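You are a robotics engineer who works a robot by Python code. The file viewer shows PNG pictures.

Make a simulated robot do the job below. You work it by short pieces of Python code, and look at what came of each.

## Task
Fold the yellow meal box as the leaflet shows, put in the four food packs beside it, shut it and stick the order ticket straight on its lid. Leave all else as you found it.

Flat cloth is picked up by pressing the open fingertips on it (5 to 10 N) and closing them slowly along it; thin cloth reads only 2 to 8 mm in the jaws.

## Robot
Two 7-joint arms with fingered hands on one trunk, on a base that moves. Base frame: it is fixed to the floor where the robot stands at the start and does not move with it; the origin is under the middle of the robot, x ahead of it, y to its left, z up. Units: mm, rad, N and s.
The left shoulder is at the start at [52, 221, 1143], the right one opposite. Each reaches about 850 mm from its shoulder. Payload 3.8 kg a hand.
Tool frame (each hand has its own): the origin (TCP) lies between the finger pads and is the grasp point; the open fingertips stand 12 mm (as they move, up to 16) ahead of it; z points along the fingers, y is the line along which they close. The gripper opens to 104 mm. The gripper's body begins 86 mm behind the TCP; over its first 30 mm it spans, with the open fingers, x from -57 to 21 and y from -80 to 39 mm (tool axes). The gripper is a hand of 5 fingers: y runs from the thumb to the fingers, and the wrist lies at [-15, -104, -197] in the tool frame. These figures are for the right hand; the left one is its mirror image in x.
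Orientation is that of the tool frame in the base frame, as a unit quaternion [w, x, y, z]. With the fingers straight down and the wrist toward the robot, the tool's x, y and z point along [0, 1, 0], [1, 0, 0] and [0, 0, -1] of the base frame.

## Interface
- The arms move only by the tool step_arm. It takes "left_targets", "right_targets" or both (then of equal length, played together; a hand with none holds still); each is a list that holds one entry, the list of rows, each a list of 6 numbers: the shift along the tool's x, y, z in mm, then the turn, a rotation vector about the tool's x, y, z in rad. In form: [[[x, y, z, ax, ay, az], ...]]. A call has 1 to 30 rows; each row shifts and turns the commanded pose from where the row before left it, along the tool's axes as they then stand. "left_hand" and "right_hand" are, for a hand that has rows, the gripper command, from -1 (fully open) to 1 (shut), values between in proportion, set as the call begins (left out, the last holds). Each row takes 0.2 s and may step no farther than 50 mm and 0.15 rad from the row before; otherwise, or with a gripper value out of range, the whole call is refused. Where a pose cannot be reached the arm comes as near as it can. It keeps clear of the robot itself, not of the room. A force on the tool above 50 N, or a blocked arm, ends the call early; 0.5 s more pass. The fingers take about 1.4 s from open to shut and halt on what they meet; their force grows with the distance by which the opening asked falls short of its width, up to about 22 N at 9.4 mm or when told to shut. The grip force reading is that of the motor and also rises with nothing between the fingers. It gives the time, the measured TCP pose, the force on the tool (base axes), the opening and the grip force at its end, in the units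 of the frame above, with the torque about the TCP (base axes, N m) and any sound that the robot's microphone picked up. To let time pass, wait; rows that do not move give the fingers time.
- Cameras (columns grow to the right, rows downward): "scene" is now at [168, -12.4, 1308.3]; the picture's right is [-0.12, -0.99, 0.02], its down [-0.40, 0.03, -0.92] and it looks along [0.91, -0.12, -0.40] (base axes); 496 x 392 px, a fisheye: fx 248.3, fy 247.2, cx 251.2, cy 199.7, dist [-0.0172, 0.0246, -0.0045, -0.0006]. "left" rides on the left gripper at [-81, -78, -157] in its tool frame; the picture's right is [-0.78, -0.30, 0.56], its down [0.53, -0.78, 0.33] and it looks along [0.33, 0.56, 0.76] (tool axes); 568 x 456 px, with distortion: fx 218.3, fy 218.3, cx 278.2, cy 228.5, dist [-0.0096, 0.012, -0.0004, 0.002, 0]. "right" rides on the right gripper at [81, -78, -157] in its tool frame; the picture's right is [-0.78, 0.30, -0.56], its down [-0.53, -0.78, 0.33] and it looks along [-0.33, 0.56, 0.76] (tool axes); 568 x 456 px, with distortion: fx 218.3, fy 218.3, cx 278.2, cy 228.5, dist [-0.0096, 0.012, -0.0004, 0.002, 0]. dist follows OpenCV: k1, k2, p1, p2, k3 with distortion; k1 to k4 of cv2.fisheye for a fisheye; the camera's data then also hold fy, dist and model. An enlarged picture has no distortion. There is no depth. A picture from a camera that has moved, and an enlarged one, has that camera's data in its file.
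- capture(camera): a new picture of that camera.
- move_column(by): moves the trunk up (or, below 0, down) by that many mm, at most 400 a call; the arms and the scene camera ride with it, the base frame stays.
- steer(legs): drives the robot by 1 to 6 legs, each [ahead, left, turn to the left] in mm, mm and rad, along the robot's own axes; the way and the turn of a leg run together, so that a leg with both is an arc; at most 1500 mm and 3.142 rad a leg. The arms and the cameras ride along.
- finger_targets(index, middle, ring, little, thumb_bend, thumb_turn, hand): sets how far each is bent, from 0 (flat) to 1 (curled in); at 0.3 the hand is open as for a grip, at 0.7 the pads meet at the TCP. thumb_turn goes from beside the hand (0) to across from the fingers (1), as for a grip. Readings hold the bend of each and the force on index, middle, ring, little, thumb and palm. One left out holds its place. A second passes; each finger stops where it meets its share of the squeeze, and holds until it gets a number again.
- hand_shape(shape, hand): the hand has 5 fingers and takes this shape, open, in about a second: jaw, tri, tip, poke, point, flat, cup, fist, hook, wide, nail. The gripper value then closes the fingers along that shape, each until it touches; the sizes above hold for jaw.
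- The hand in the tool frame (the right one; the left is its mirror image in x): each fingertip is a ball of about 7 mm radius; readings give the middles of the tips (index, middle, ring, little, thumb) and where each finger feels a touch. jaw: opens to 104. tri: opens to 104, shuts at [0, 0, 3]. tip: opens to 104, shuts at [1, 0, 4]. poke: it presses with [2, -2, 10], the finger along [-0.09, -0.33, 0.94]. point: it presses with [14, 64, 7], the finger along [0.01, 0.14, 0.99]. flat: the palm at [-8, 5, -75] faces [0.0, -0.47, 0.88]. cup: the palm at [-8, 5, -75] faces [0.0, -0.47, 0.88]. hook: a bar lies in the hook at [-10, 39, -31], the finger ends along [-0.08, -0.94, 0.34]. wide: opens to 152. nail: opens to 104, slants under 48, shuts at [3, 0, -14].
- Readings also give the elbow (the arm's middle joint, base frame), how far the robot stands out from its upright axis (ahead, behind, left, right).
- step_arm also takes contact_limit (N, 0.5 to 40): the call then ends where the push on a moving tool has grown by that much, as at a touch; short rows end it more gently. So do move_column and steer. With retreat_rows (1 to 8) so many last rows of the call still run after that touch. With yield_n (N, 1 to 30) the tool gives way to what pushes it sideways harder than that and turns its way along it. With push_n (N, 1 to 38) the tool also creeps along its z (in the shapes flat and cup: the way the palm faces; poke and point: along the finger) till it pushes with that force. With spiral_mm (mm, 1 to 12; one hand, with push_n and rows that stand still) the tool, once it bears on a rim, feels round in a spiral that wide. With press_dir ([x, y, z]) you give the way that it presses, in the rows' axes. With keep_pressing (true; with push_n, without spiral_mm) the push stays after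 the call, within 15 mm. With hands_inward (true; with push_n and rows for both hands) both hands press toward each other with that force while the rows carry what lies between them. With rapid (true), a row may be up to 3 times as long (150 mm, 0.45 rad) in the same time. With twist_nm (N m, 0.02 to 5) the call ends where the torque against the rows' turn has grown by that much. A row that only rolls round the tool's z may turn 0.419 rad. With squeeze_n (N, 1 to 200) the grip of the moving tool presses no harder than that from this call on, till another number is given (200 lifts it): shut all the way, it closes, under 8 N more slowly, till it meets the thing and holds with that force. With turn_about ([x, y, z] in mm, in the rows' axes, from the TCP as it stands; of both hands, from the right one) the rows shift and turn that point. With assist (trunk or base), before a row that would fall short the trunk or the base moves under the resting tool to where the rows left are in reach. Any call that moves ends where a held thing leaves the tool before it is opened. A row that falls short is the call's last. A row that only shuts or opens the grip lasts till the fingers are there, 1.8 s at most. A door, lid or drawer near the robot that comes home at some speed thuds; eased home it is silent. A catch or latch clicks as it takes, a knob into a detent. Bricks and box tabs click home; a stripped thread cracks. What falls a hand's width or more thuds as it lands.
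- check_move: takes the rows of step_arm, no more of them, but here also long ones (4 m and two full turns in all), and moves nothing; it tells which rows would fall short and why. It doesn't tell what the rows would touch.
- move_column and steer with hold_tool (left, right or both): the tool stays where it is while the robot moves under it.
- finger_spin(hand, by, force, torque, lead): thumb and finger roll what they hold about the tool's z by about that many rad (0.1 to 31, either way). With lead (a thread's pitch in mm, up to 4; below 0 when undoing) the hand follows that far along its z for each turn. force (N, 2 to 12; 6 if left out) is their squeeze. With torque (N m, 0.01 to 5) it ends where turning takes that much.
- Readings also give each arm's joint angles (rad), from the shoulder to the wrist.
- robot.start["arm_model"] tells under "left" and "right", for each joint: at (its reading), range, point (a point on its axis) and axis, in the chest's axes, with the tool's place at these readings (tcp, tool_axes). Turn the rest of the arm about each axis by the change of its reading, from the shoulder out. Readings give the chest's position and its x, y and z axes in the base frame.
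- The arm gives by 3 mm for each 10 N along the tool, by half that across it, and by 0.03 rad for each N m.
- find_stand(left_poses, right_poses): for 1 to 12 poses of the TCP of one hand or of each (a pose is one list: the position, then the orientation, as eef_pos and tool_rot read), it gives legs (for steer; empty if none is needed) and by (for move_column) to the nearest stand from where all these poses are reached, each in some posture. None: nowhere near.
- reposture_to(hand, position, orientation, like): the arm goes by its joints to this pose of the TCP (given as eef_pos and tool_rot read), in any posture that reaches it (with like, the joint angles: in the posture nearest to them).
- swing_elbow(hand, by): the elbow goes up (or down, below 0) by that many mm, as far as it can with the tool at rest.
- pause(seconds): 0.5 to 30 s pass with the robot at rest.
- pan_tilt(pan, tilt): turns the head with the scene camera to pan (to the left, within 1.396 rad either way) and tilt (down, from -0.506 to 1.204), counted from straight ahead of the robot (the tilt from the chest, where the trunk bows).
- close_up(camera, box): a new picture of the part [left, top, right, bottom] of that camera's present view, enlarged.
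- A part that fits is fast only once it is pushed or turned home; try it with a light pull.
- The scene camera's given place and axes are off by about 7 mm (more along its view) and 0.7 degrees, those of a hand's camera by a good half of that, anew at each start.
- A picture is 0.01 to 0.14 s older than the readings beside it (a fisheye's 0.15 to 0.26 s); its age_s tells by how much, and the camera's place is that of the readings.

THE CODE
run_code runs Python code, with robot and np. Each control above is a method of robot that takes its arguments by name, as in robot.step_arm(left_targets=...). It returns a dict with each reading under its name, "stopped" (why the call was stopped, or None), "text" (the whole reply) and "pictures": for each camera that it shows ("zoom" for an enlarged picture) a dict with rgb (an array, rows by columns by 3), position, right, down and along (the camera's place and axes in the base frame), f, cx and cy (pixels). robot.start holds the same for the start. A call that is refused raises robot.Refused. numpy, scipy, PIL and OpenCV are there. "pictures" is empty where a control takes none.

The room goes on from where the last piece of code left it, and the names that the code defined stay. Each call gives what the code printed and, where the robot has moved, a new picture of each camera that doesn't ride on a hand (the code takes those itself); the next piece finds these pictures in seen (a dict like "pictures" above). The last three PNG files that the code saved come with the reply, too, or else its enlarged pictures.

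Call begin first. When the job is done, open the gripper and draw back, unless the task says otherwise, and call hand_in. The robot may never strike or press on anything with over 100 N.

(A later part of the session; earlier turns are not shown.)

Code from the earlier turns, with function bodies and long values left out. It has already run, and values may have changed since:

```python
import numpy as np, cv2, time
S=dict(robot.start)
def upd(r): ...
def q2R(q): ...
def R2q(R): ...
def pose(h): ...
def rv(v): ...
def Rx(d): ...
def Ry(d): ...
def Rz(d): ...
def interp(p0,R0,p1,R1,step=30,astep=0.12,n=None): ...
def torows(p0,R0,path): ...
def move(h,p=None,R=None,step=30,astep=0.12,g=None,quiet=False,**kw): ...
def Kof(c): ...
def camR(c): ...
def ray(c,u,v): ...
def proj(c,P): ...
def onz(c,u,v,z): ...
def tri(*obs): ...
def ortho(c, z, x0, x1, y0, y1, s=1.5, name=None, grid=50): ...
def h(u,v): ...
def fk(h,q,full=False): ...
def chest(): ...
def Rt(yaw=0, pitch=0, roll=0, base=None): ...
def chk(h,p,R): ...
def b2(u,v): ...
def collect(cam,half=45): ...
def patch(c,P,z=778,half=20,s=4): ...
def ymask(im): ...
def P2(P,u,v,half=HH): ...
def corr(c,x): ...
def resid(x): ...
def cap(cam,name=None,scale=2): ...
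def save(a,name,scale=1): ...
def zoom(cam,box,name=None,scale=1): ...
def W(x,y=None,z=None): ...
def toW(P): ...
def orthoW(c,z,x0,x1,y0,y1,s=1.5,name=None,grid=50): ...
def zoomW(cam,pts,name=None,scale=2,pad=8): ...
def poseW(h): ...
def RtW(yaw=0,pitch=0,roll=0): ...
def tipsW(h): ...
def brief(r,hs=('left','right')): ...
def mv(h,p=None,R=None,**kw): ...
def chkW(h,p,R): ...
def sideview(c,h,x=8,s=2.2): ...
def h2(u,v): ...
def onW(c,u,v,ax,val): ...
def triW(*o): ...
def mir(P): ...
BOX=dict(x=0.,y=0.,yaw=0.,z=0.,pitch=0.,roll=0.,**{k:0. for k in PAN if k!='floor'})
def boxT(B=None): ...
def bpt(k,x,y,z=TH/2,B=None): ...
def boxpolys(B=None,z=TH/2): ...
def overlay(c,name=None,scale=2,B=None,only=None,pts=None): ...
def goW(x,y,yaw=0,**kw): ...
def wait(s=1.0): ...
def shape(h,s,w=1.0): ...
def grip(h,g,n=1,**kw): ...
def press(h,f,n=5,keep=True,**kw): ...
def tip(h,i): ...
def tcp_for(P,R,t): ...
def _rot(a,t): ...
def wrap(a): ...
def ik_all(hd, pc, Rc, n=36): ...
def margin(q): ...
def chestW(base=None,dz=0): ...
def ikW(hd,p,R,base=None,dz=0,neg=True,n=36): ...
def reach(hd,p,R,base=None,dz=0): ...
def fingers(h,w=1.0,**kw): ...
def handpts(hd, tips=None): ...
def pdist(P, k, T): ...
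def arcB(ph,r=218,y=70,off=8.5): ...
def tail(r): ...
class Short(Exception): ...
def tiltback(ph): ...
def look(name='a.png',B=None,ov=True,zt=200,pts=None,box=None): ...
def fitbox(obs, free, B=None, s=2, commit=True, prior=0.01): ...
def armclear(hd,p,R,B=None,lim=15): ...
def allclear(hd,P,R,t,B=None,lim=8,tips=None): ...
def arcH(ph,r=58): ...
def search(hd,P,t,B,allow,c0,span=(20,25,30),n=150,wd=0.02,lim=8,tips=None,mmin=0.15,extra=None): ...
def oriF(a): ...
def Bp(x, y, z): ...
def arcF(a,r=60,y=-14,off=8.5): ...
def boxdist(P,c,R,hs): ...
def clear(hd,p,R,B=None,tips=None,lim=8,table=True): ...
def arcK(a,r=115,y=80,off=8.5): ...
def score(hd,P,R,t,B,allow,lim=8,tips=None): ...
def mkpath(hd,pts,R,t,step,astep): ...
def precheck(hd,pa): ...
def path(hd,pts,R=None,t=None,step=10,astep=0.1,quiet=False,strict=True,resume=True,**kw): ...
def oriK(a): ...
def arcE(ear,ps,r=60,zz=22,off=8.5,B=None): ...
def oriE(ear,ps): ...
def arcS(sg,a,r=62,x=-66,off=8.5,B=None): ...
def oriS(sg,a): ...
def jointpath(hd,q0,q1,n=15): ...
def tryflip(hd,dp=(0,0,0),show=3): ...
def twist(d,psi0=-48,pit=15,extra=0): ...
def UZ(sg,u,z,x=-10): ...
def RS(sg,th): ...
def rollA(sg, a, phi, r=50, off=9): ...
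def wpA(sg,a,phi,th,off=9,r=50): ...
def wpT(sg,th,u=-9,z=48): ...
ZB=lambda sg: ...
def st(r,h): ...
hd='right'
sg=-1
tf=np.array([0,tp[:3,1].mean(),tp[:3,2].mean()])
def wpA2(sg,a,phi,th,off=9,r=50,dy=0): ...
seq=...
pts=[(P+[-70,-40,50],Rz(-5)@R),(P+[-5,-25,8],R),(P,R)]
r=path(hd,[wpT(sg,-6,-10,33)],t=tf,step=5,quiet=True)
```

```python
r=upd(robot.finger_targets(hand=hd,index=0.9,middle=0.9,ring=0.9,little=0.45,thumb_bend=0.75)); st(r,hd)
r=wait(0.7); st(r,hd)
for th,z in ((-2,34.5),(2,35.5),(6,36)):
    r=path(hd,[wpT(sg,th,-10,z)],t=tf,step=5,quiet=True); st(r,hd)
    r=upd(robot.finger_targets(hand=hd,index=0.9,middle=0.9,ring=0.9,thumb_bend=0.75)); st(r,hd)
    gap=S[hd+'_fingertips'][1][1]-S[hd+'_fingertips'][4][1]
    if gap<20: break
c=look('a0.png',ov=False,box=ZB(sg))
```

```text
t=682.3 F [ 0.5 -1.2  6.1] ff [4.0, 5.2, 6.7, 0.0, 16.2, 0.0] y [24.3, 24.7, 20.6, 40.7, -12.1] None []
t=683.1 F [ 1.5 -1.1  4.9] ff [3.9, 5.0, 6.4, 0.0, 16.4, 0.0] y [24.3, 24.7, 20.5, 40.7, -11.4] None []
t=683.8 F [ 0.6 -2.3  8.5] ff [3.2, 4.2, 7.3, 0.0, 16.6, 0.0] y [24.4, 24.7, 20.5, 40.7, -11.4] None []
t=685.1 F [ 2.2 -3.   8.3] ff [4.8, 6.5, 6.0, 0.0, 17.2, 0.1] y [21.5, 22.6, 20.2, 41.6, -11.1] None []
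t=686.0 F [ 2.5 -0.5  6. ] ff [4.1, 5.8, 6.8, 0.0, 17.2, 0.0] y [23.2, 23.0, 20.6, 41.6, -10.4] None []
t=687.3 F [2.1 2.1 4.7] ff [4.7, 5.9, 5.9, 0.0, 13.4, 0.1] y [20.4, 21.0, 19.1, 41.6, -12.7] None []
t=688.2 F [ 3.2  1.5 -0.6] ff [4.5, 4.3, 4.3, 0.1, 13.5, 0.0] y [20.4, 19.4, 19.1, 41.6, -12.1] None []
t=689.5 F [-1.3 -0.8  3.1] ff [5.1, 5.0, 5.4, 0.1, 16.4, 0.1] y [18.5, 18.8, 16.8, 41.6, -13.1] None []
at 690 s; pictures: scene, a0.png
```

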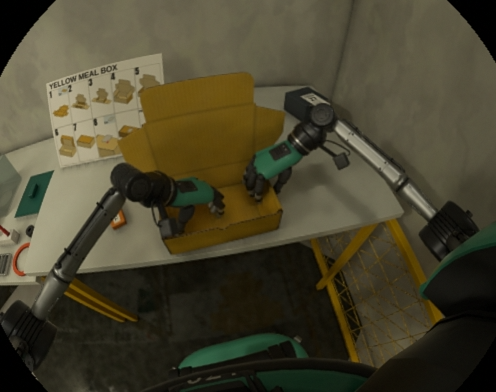

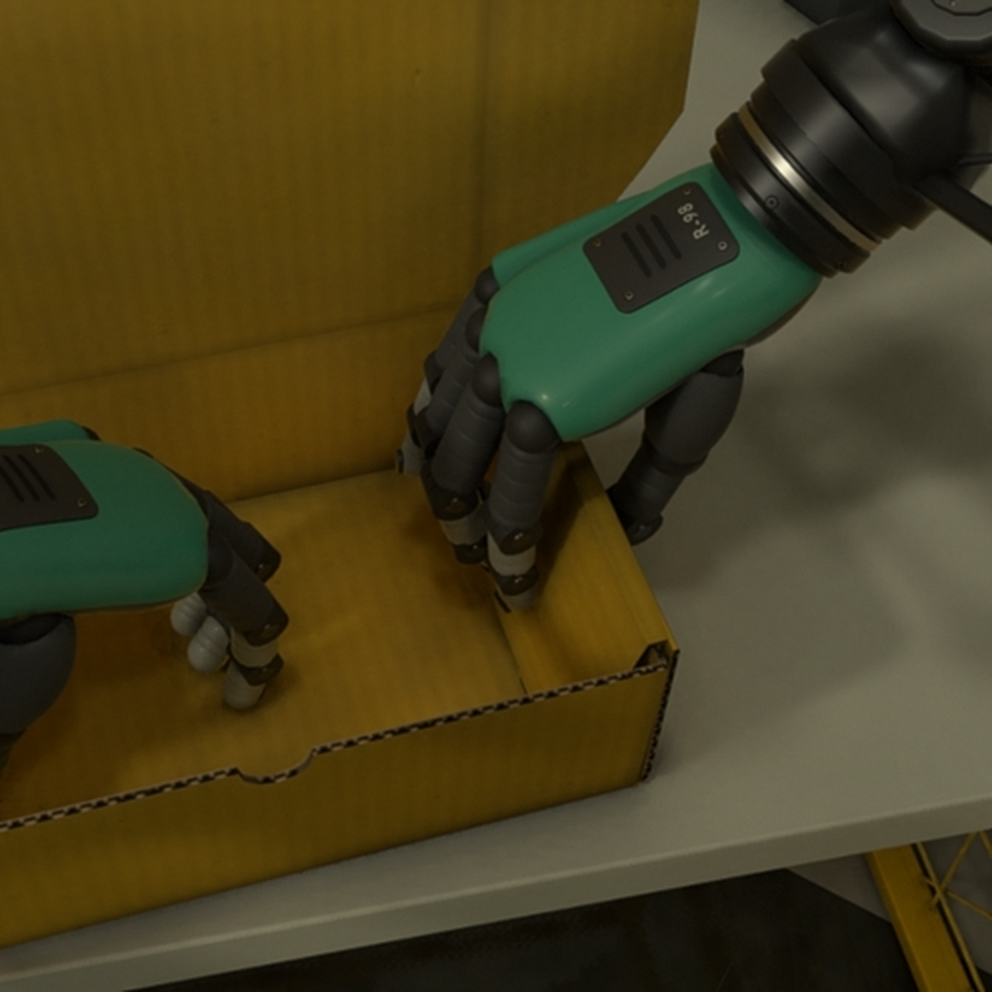

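```python
for th,z in ((9,37.5),(12,38.5),(15,39),(18,39.5)):
    r=path(hd,[wpT(sg,th,-10,z)],t=tf,step=5,quiet=True); st(r,hd)
    r=upd(robot.finger_targets(hand=hd,index=0.9,middle=0.9,ring=0.9,thumb_bend=0.75)); st(r,hd)
    gap=S[hd+'_fingertips'][1][1]-S[hd+'_fingertips'][4][1]
    if gap<21: break
c=look('a0.png',ov=False,box=ZB(sg))
z=zoomW('left',[Bp(-78,-120,0),Bp(78,-120,0),Bp(0,-90,0),Bp(0,-120,60)],'a1.png')
```

```text
t=690.4 F [ 0.8  0.8 -5.6] ff [4.0, 4.1, 4.6, 0.1, 13.1, 0.0] y [18.5, 18.0, 15.6, 41.6, -12.1] None []
t=691.7 F [-0.8  1.6 -5.6] ff [3.9, 5.4, 5.1, 0.0, 14.4, 0.1] y [16.7, 15.2, 14.2, 41.6, -11.3] None []
t=692.6 F [ 0.7 -1.4 -6.4] ff [3.3, 4.3, 5.1, 0.1, 14.6, 0.0] y [16.7, 15.2, 14.2, 41.6, -10.8] None []
t=693.9 F [ 0.1 -1.8 -6.3] ff [4.1, 4.5, 4.8, 0.1, 15.1, 0.0] y [13.3, 10.6, 11.3, 41.6, -11.7] None []
t=694.8 F [-0.8  0.2 -5.6] ff [4.0, 3.7, 5.1, 0.1, 12.4, 0.0] y [12.0, 10.6, 11.3, 41.6, -10.0] None []
t=696.1 F [-1.5  1.9 -5. ] ff [4.2, 5.9, 6.6, 0.1, 13.9, 0.1] y [10.5, 9.2, 8.6, 41.6, -10.0] None []
at 696 s; pictures: scene, a0.png, a1.png
```

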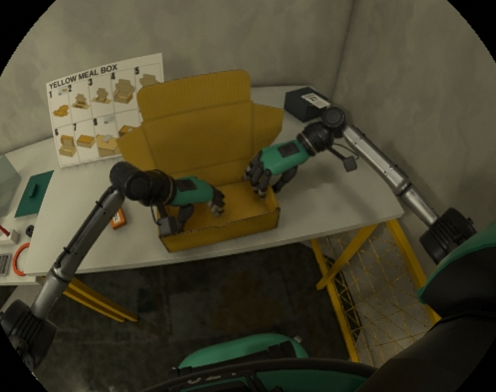

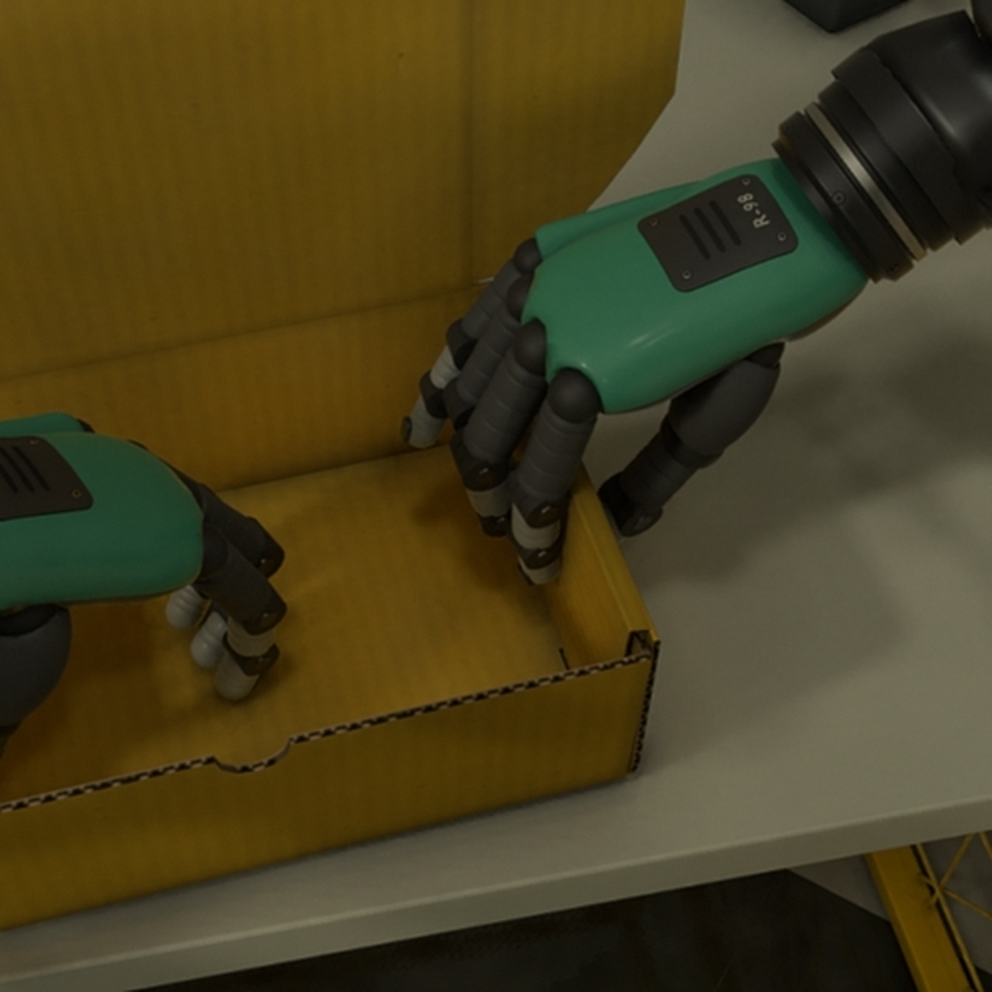

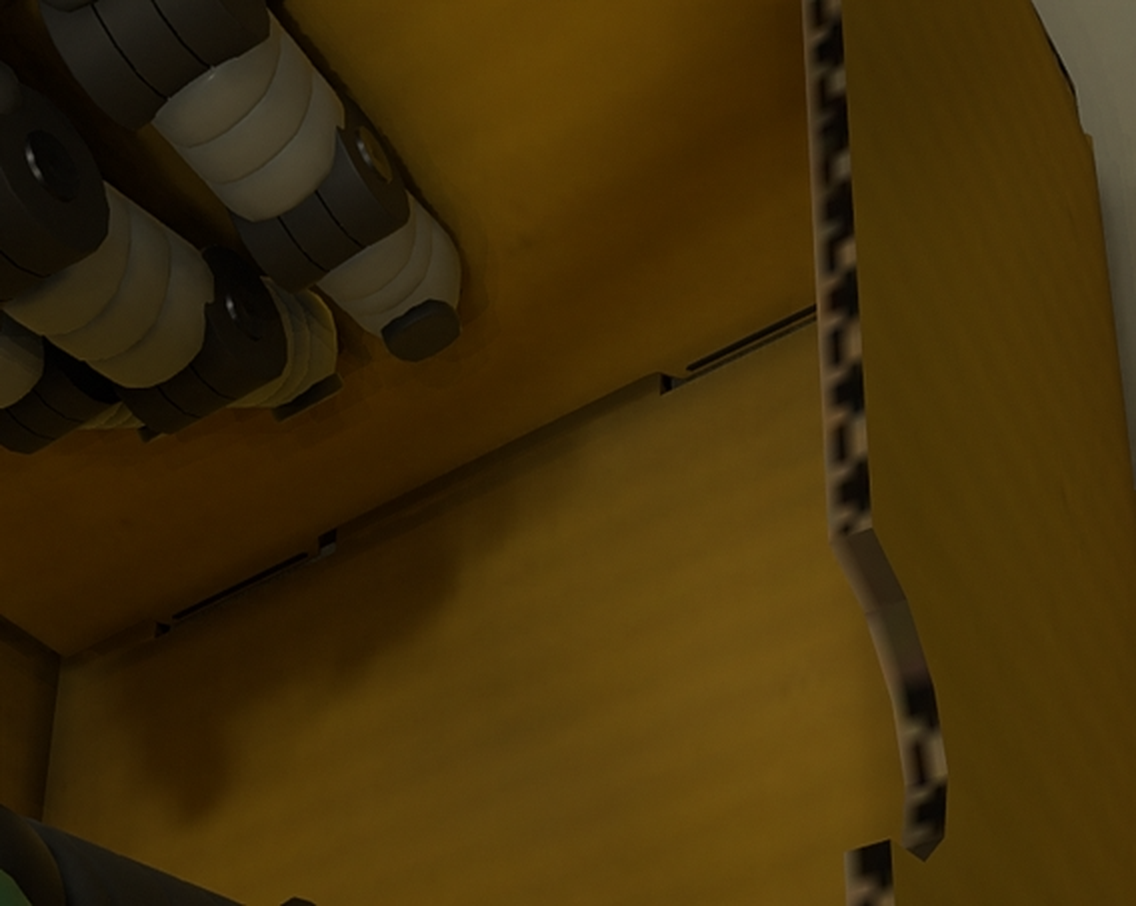

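```python
heard=[]
for th,z in ((10,37),(5,35),(0,33),(-4,31),(-7,30)):
    r=path(hd,[wpT(sg,th,-10,z)],t=tf,step=5,quiet=True); st(r,hd)
    if 'heard' in r: heard.append(r['heard'])
    if str(heard).count('click')>=2: break
print(heard)
z=zoomW('left',[Bp(-78,-120,0),Bp(78,-120,0),Bp(0,-90,0),Bp(0,-120,60)],'a1.png')
```

```text
t=697.0 F [-1.9  2.4 -4.9] ff [3.7, 5.8, 5.3, 0.0, 12.7, 0.0] y [10.5, 7.5, 8.0, 41.6, -10.0] None []
t=698.1 F [-0.9 -1.4 -4.2] ff [3.5, 4.6, 4.3, 0.0, 13.7, 0.1] y [8.7, 7.5, 7.1, 42.1, -10.4] None []
t=699.2 F [-0.6 -3.1  1.1] ff [3.7, 4.8, 4.0, 0.0, 15.0, 0.1] y [8.1, 7.4, 6.0, 42.1, -11.9] None []
t=700.3 F [-0.8 -0.9  8.8] ff [4.5, 5.9, 4.0, 0.1, 15.8, 0.0] y [8.1, 7.4, 4.8, 42.1, -11.9] None []
t=701.4 F [-3.3 -0.5 16.6] ff [4.3, 6.8, 4.5, 0.0, 16.4, 0.0] y [8.1, 6.2, 5.8, 42.1, -11.9] None ['heard: click, click']
['click, click']
at 701 s; pictures: scene, a1.png
```

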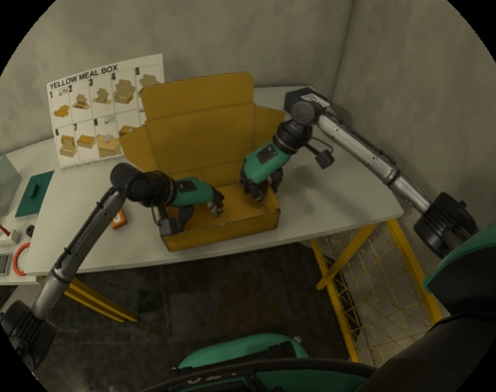

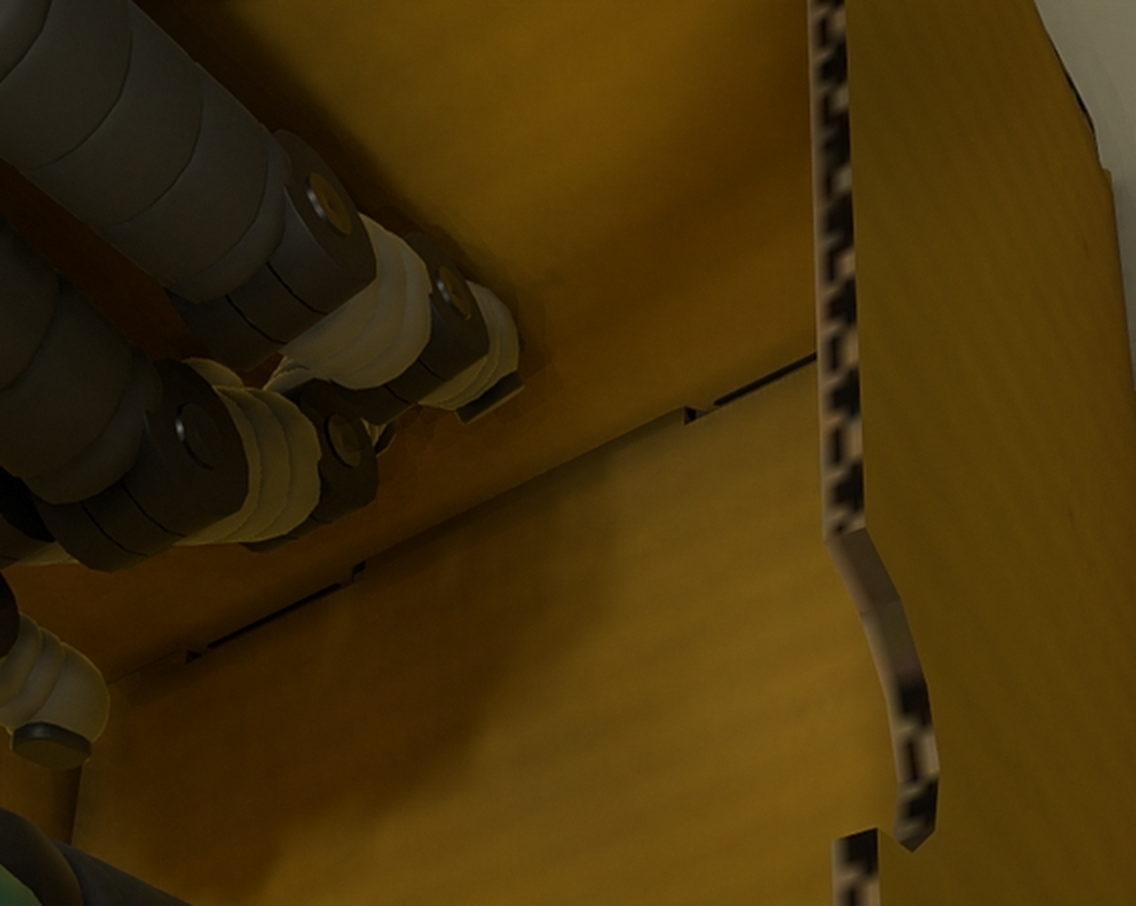

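```python
r=path(hd,[wpT(sg,-5,-10,32)],t=tf,step=5,quiet=True)
r=fingers(hd,0.5,index=0.48,middle=0.48,ring=0.48,little=0.45,thumb_bend=0.45); st(r,hd)
p,R=poseW('right'); path('right',[p+[0,0,75],(np.array([-90,-120,170.]),RtW(70,25))],step=20,astep=0.14)
p,R=poseW('left'); path('left',[p+[0,0,40],p+[-15,10,115],(np.array([-110,280,170.]),RtW(-55,25))],step=20,astep=0.14)
BOX.update(sideR=90,stripR=90,inR=90,feR=90,beR=90)
c=look('a0.png',ov=False)
```

```text
right [0.48, 0.48, 0.48, 0.45, 0.46, 0.99] [[6.1, 34.4, 4.6], [-10.7, 34.6, 3.7], [-27.2, 35.9, -0.3], [-42.3, 42.1, -12.5], [0.3, -40.8, 3.0]]
t=703.5 F [ 0.8 -0.3  0.8] ff [0.1, 0.0, 0.0, 0.1, 0.0, 0.0] y [34.4, 34.6, 35.9, 42.1, -40.8] None []
t=706.8 stopped=None ['left_still pressing with: 9', 'left_touch: [[-10.0, 39.2, 12.8], -, -, -, -]']
 right pW=[ -89.5 -120.8  168.5] z=[ 0.15  0.4  -0.91] y=[0.31 0.85 0.42] F=[0.4 0.4 0.2] w=61.6 ff=[0.1, 0.1, 0.0, 0.0, 0.0, 0.1]
  pt [ -89.5 -120.8  168.5] q [-0.312, 0.965, 0.525, 2.149, 1.957, -1.161, -0.962]
t=710.3 stopped=None []
 left pW=[-108.8  277.8  167.7] z=[ 0.23 -0.34 -0.91] y=[ 0.52 -0.75  0.41] F=[ 0.2  0.  -0.3] w=88.1 ff=[0.0, 0.0, 0.0, 0.0, 0.1, 0.1]
  pt [-108.8  277.8  167.7] q [0.056, 0.979, 0.019, 2.311, 1.552, -0.941, -0.522]
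at 710 s; pictures: scene, a0.png
```

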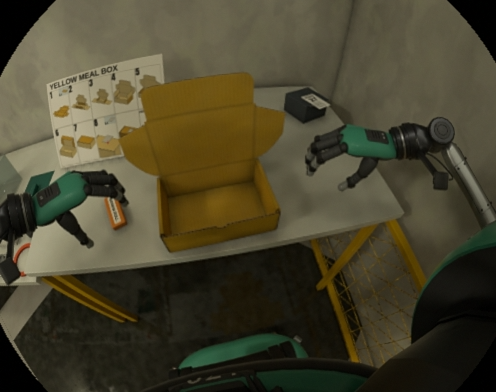

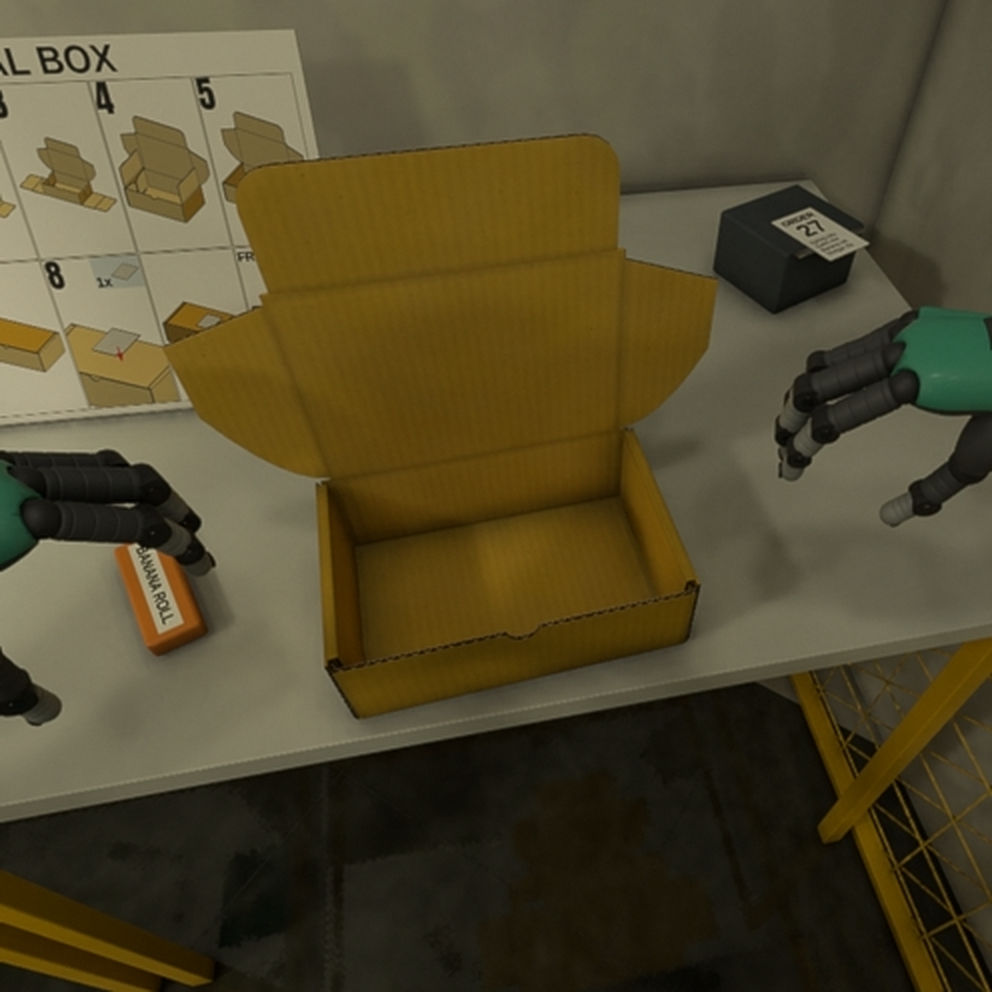

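```python
BOX.update(front=90,back=90)
obs=[(c,'front',-156,120,335,670),(c,'front',-156,-120,694,588),(c,'floor',-78.5,123.5,359,718,0),(c,'floor',-78.5,-123.5,690,641,0),(c,'lid',311,111,262,296),(c,'lid',311,-111,623,249),(c,'dustL',281,181,164,348),(c,'dustR',281,-181,716,280),(c,'back',157,120,323,483),(c,'back',157,-120,630,429)]
fitbox(obs,['x','y','yaw','front','back','lid','dustL','dustR'])
shape('left','jaw',0)
path('left',[(np.array([-40,370,150.]),RtW(-60,5))],step=20,astep=0.14)
bx=[[-40,290,0],[110,290,30],[110,420,30],[-40,420,0]]
z1=zoomW('left',bx,'a1.png'); z2=zoomW('scene',bx,'a0.png')
```

```text
{'x': -18.5, 'y': 89.7, 'yaw': 4.8, 'front': 87.0, 'back': 89.7, 'lid': -2.1, 'dustL': -7.7, 'dustR': 0.3} res [0.6 1.3 0.6 2.8 1.  0.3 0.9 2.  0.5 1.2]
left jaw [[-6.8, 57.2, 3.5], [10.9, 58.7, 4.3], [27.2, 58.8, 1.0], [43.5, 54.0, -17.0], [0.1, -59.7, 2.2]]
t=712.8 stopped=None []
 left pW=[-39.8 372.  149.3] z=[ 0.03 -0.08 -1.  ] y=[ 0.5  -0.86  0.09] F=[ 0.  -0.1 -0.6] w=103.9 ff=[0.0, 0.0, 0.0, 0.1, 0.0, 0.0]
  pt [-39.8 372.  149.3] q [0.646, 0.951, -0.339, 1.843, 1.562, -1.36, -0.665]
at 713 s; pictures: scene, a1.png, a0.png
```

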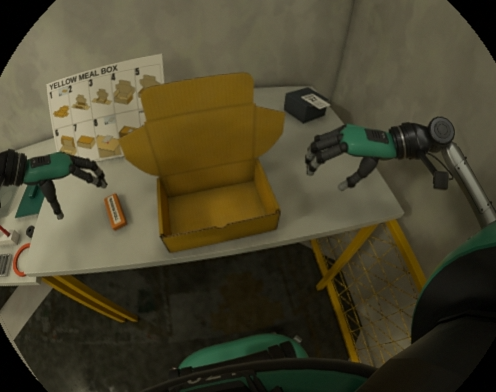

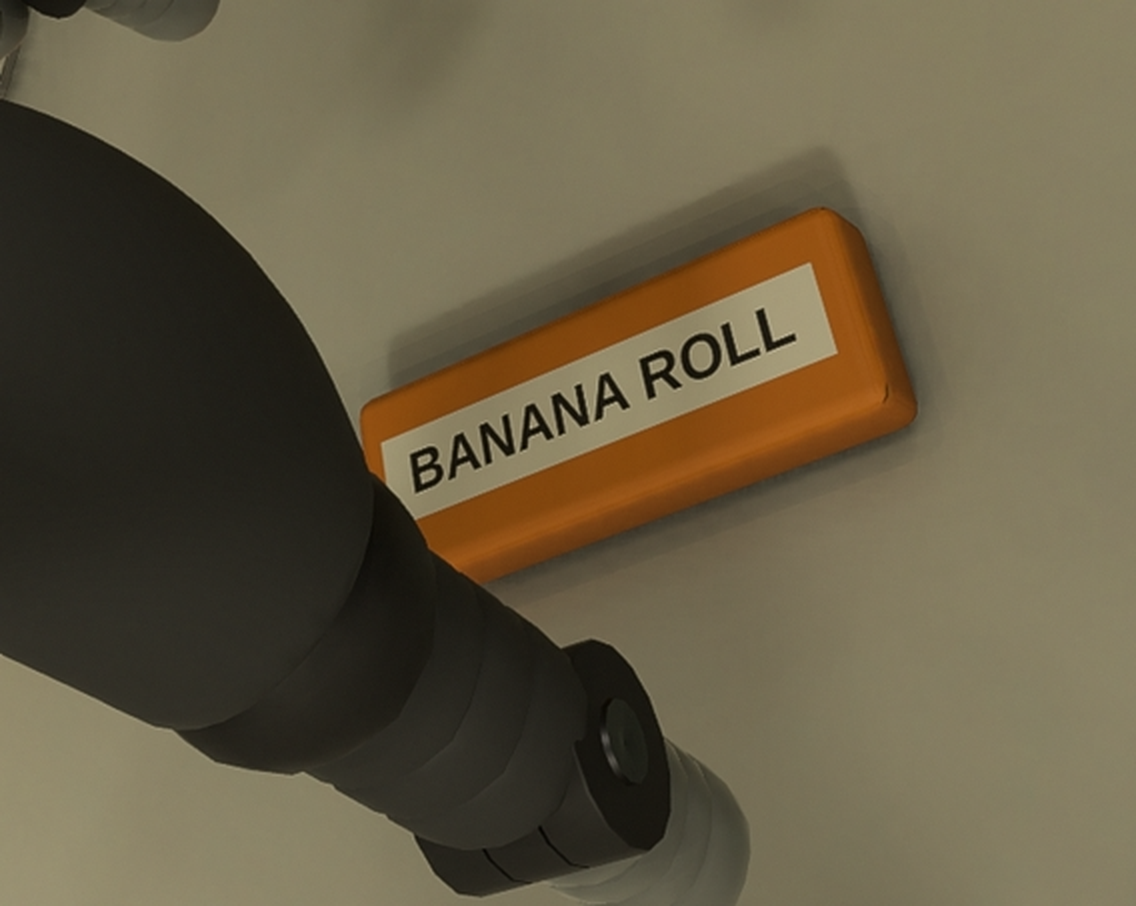

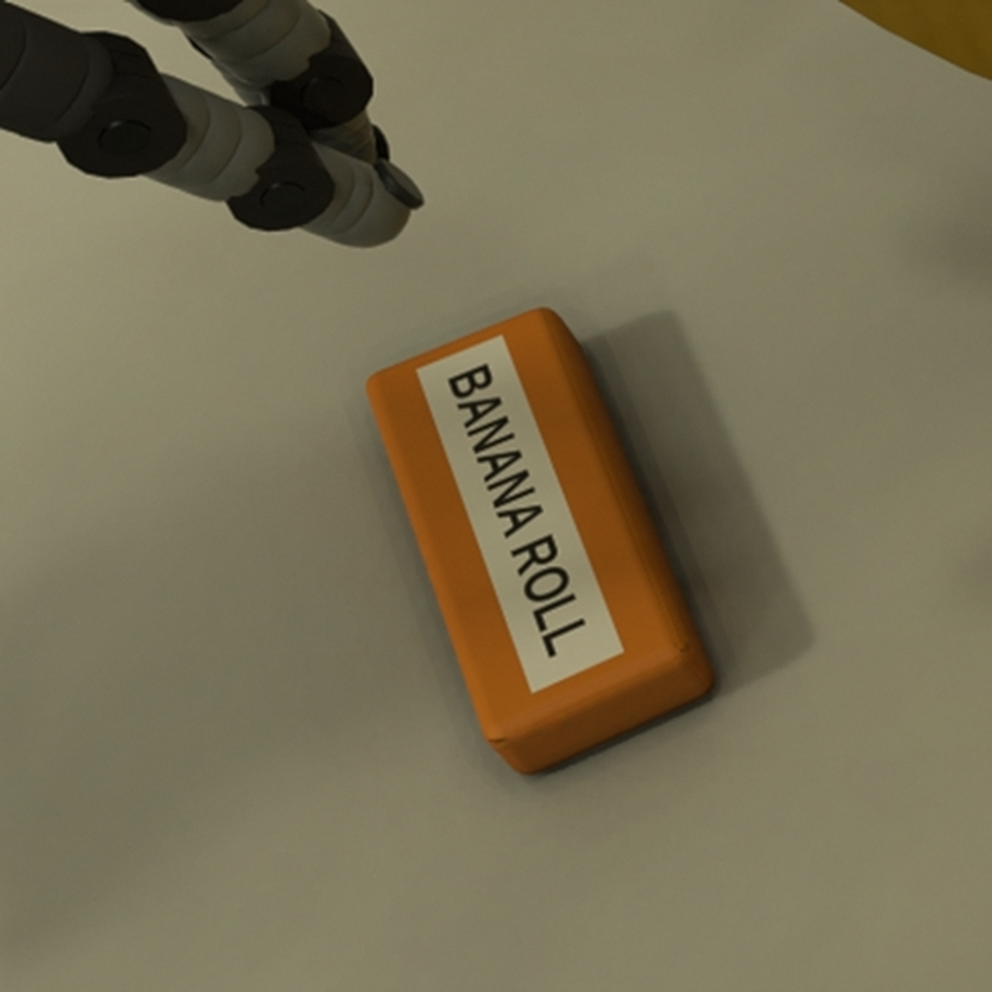

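```python
def T2(a,b): return triW((a[0],*h2(a[1],a[2])),(b[0],*h2(b[1],b[2])))
for a,b in (((z1,810,263),(z2,623,652)),((z1,837,352),(z2,532,692)),((z1,381,442),(z2,502,335)),((z1,886,396),(z2,497,741)),((z1,824,209),(z2,684,647))): print(T2(a,b))
for u,v in ((365,378),(547,305),(690,645),(492,742)): print(onW(z2,*h2(u,v),2,22).round())
for u,v in ((525,778),(718,690)): print(onW(z2,*h2(u,v),2,1).round())
```

```text
(array([-15.4, 330.7,  17.5]), [0.4, 0.4])
(array([-22.3, 346.6,  17.8]), [0.5, 0.5])
(array([ 73.5, 368.4,  17.5]), [0.6, 0.6])
(array([-30.6, 353.1,  14.7]), [0.5, 0.5])
(array([-15.6, 319.9,  15.7]), [0.9, 0.9])
[ 63. 392.  22.]
[ 77. 358.  22.]
[-19. 316.  22.]
[-35. 350.  22.]
[-31. 354.   1.]
[-16. 319.   1.]
at 713 s; pictures: none, as the robot has not moved
```

```python
hd='left'; Rb=RtW(-67,-3); cb=np.array([24,356,0.]); pg=cb+Rb@np.array([-5,0,0])+[0,0,15]
print(reach(hd,pg,Rb))
path(hd,[(pg+[0,0,55],Rb)],step=20,g=-0.3,quiet=True)
cl=cap('left'); overlay(cl,'a1.png',pts=list(tipsW('left'))+[cb+[0,0,18]])
path(hd,[pg],step=8,contact_limit=5)
r=grip(hd,1,3,squeeze_n=8); brief(r,(hd,)); r=wait(0.5); brief(r,(hd,)); print(S['left_fingertips'])
```

```text
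D=511 wrist=[ -4. 446. 217.] m=1.04 q=[ 1.25  0.89 -1.37  1.41  1.79 -0.97 -0.95] el=[-308.  550.  289.]
t=717.0 stopped=None []
 left pW=[ 20.5 354.6  15.5] z=[-0.02  0.05 -1.  ] y=[ 0.39 -0.92 -0.05] F=[0.3 0.2 0.2] w=68.5 ff=[0.0, 0.1, 0.0, 0.1, 0.1, 0.1]
  pt [ 20.5 354.6  15.5] q [0.792, 0.667, -0.613, 1.407, 1.332, -1.326, -0.953]
t=719.3 stopped=None ['left_mean force: [0.11, -0.05, -0.14]', 'left_touch: [[-5.9, 18.6, 4.6], [11.6, 17.6, 3.9], [26.2, 16.9, 1.7], -, [-0.8, -21.9, 2.5]]', 'right_mean force: [-0.17, 0.11, 0.09]']
 left pW=[ 20.4 354.5  15.7] z=[-0.02  0.05 -1.  ] y=[ 0.39 -0.92 -0.05] F=[-1.4 -0.9  0.3] w=33.8 ff=[4.5, 2.3, 1.1, 0.0, 7.7, 0.0]
t=719.8 stopped=None ['left_mean force: [-0.26, 0.44, 0.29]', 'left_touch: [[-5.9, 19.0, 3.6], [11.0, 17.9, 4.3], [27.3, 17.2, -0.2], -, [-1.0, -21.9, 3.4]]', 'right_mean force: [0.32, 0.04, -0.08]']
 left pW=[ 20.5 354.5  15.6] z=[-0.02  0.05 -1.  ] y=[ 0.39 -0.92 -0.05] F=[ 0.2 -0.2 -0.1] w=33.8 ff=[4.5, 2.3, 1.2, 0.0, 7.9, 0.0]
[[-5.1, 23.1, 3.6], [10.8, 23.1, 3.9], [27.9, 23.1, 0.2], [42.0, 20.7, -12.3], [-1.2, -26.6, 3.4]]
at 720 s; pictures: scene, a1.png
```

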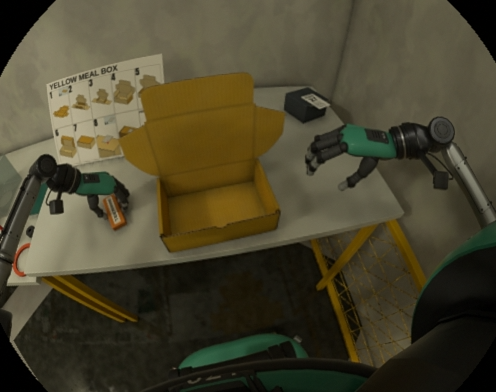

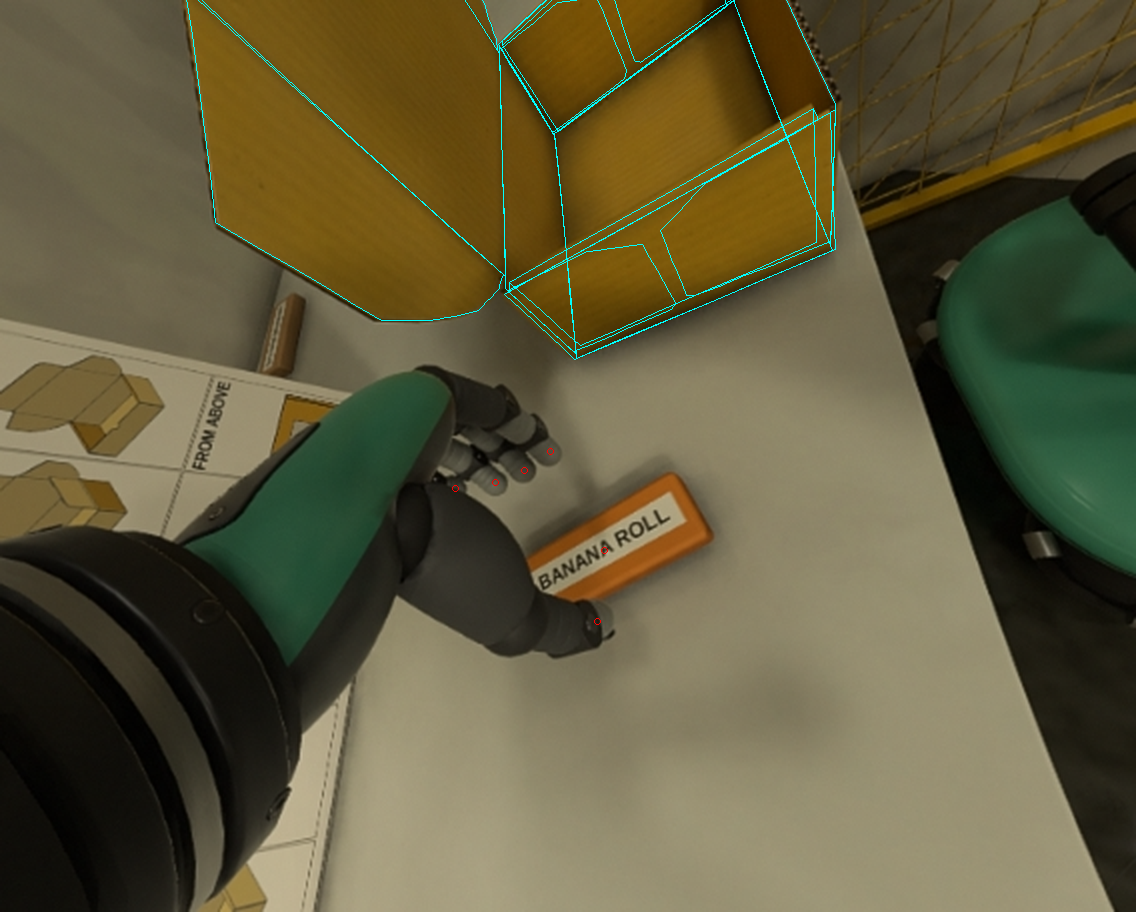

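```python
path(hd,[pg+[0,0,25]],step=6,quiet=True); path(hd,[pg+[-20,0,125]],step=20,quiet=True); r=wait(0.5); brief(r,(hd,))
tpo=np.array(S['left_fingertips'],float); tpo[:4,1]+=6; tpo[4,1]-=6
Rp=Rz(BOX['yaw'])@RtW(-90,-3)
for yb in (55,62,70):
    p=Bp(3,yb,18)+Rp@np.array([-5,0,0]); print(yb,clear(hd,p,Rp,tips=tpo,lim=12),reach(hd,p,Rp))
```

```text
t=723.2 stopped=None ['left_mean force: [0.17, -0.07, -0.72]', 'left_touch: [[-6.0, 17.7, 4.6], [11.6, 17.8, 3.9], [27.9, 16.2, 0.7], -, [0.1, -21.8, 3.5]]', 'right_mean force: [-0.15, 0.25, -0.12]']
 left pW=[ -1.4 353.7 139.7] z=[-0.02  0.05 -1.  ] y=[ 0.39 -0.92 -0.05] F=[ 0.4 -0.5 -0.3] w=34.4 ff=[4.5, 2.4, 1.0, 0.1, 8.0, 0.1]
55 {'floor/f0d': 2, 'floor/f1d': 3, 'floor/f2d': 6, 'floor/thd': 6, 'feL/thp': 7, 'feL/thd': 8, 'beL/thp': 9, 'beL/thd': 10, 'sideL/thp': 11, 'sideL/thd': 12, 'stripL/thp': 9, 'stripL/thd': 10, 'inL/thp': 4, 'inL/thd': 5, 'table/f0d': 5, 'table/f1d': 6, 'table/f2d': 9, 'table/thd': 9} D=489 wrist=[-18. 239. 220.] m=0.94 q=[ 1.3   0.54 -1.48  1.53  1.62 -0.96 -0.74] el=[-243.  474.  274.]
62 {'floor/f0d': 2, 'floor/f1d': 3, 'floor/f2d': 6, 'floor/thd': 6, 'feL/thp': 1, 'feL/thd': 2, 'beL/thp': 3, 'beL/thd': 4, 'sideL/thp': 4, 'sideL/thd': 5, 'stripL/thp': 4, 'stripL/thd': 5, 'inL/thp': -3, 'inL/thd': -2, 'table/f0d': 5, 'table/f1d': 6, 'table/f2d': 9, 'table/thd': 9} D=487 wrist=[-19. 246. 220.] m=0.96 q=[ 1.31  0.56 -1.49  1.54  1.64 -0.96 -0.75] el=[-246.  478.  276.]
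70 {'floor/f0d': 2, 'floor/f1d': 3, 'floor/f2d': 6, 'floor/thd': 6, 'feL/thp': -7, 'feL/thd': -6, 'beL/thp': -2, 'beL/thd': -1, 'sideL/thp': -4, 'sideL/thd': -3, 'stripL/thp': -3, 'stripL/thd': 2, 'inL/thp': -11, 'inL/thd': -10, 'table/f0d': 5, 'table/f1d': 6, 'table/f2d': 9, 'table/thd': 9} D=485 wrist=[-19. 254. 220.] m=0.97 q=[ 1.31  0.58 -1.49  1.55  1.65 -0.96 -0.77] el=[-249.  484.  277.]
at 723 s; pictures: scene
```

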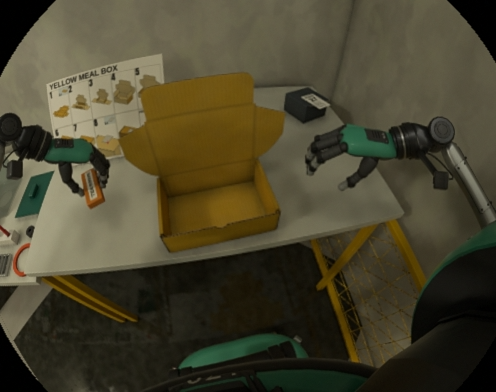

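```python
p=Bp(3,55,18.5)+Rp@np.array([-5,0,0])
path(hd,[(np.array([-45,270,140.]),Rp),p+[-12,0,118],p+[0,0,95]],step=20,astep=0.14,quiet=True)
path(hd,[p+[0,0,12]],step=12,quiet=True)
r=path(hd,[p+[0,0,-3]],step=3,contact_limit=2.5)
r=grip(hd,0.05,4); brief(r,(hd,))
p1,R1=poseW(hd); path(hd,[p1+[0,-2,25],p1+[0,-2,90]],step=15,quiet=True)
c=look('a0.png')
```

```text
t=730.3 stopped=stopped in row 5 (left hand): the force on the tool changed by as much as was asked; the commanded pose now lies on the row's line, as far along as the tool got ['left_touch: [[-5.6, 18.3, 4.1], [10.5, 17.7, 3.9], [27.3, 16.0, 0.2], -, [0.0, -22.3, 2.6]]', "stopped in row 5 (left hand): the force on the tool changed by as much as was asked; the commanded pose now lies on the row's line, as far along as the tool got"]
 left pW=[-25.1 143.9  18.7] z=[ 0.    0.05 -1.  ] y=[ 0.09 -1.   -0.05] F=[-0.2 -0.   1.2] w=34.4 ff=[4.5, 2.4, 0.8, 0.0, 7.7, 0.2]
  pt [-25.1 143.9  18.7] q [0.852, 0.375, -0.86, 1.538, 1.189, -1.344, -0.806]
t=732.0 stopped=None ['left_mean force: [0.02, -0.02, 0.11]', 'right_mean force: [0.09, 0.0, -0.1]']
 left pW=[-25.  144.   18.4] z=[-0.    0.05 -1.  ] y=[ 0.09 -1.   -0.05] F=[-0.5  0.6  0.2] w=48.2 ff=[0.0, 0.0, 0.0, 0.0, 0.1, 0.0]
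at 734 s; pictures: scene, a0.png
```

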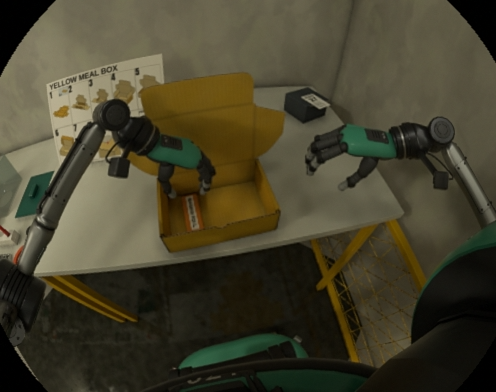

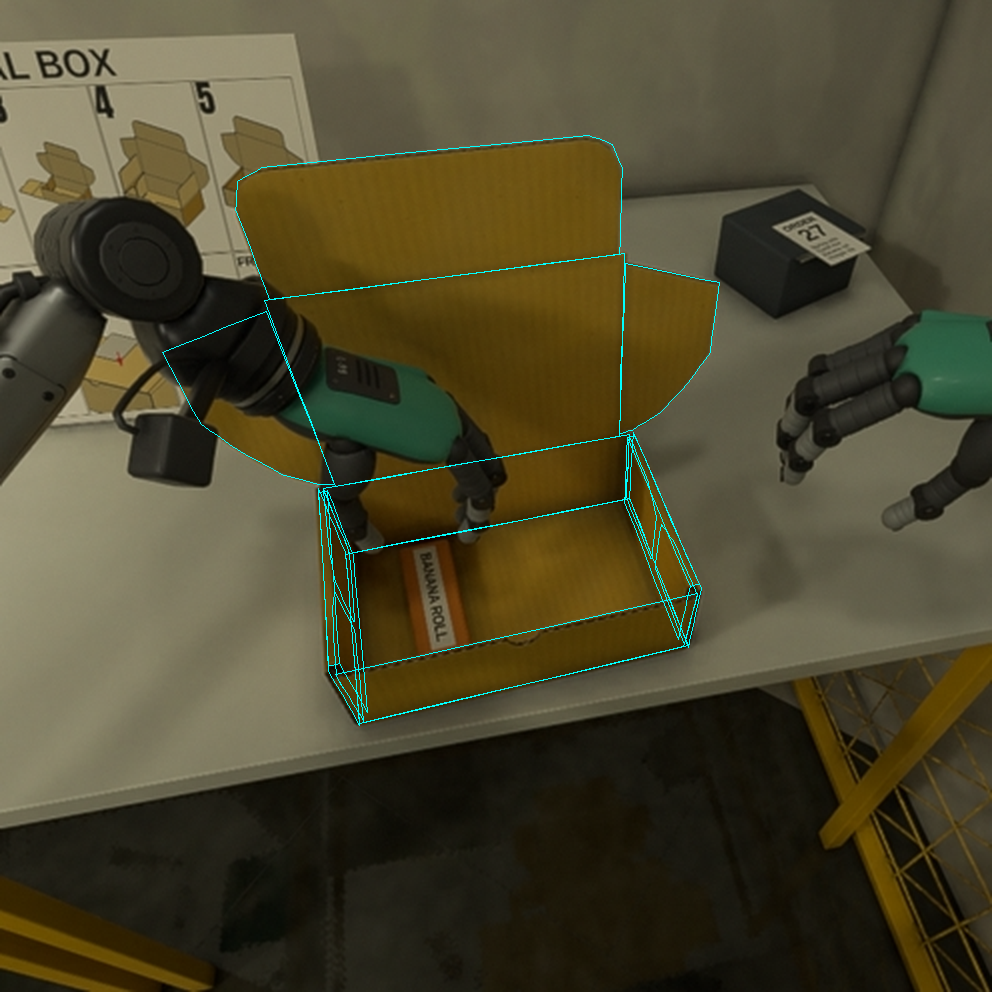

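```python
upd(robot.pan_tilt(pan=0.9,tilt=0.8)); cL=cap('scene','a0.png')
upd(robot.pan_tilt(pan=-1.0,tilt=0.9)); cR=cap('scene','a1.png')
upd(robot.pan_tilt(pan=0.0,tilt=0.8))
orthoW(cL,0,-700,700,200,1500,0.6,'a2.png',100)
```

```text
at 740 s; pictures: scene, a0.png, a1.png, a2.png
```

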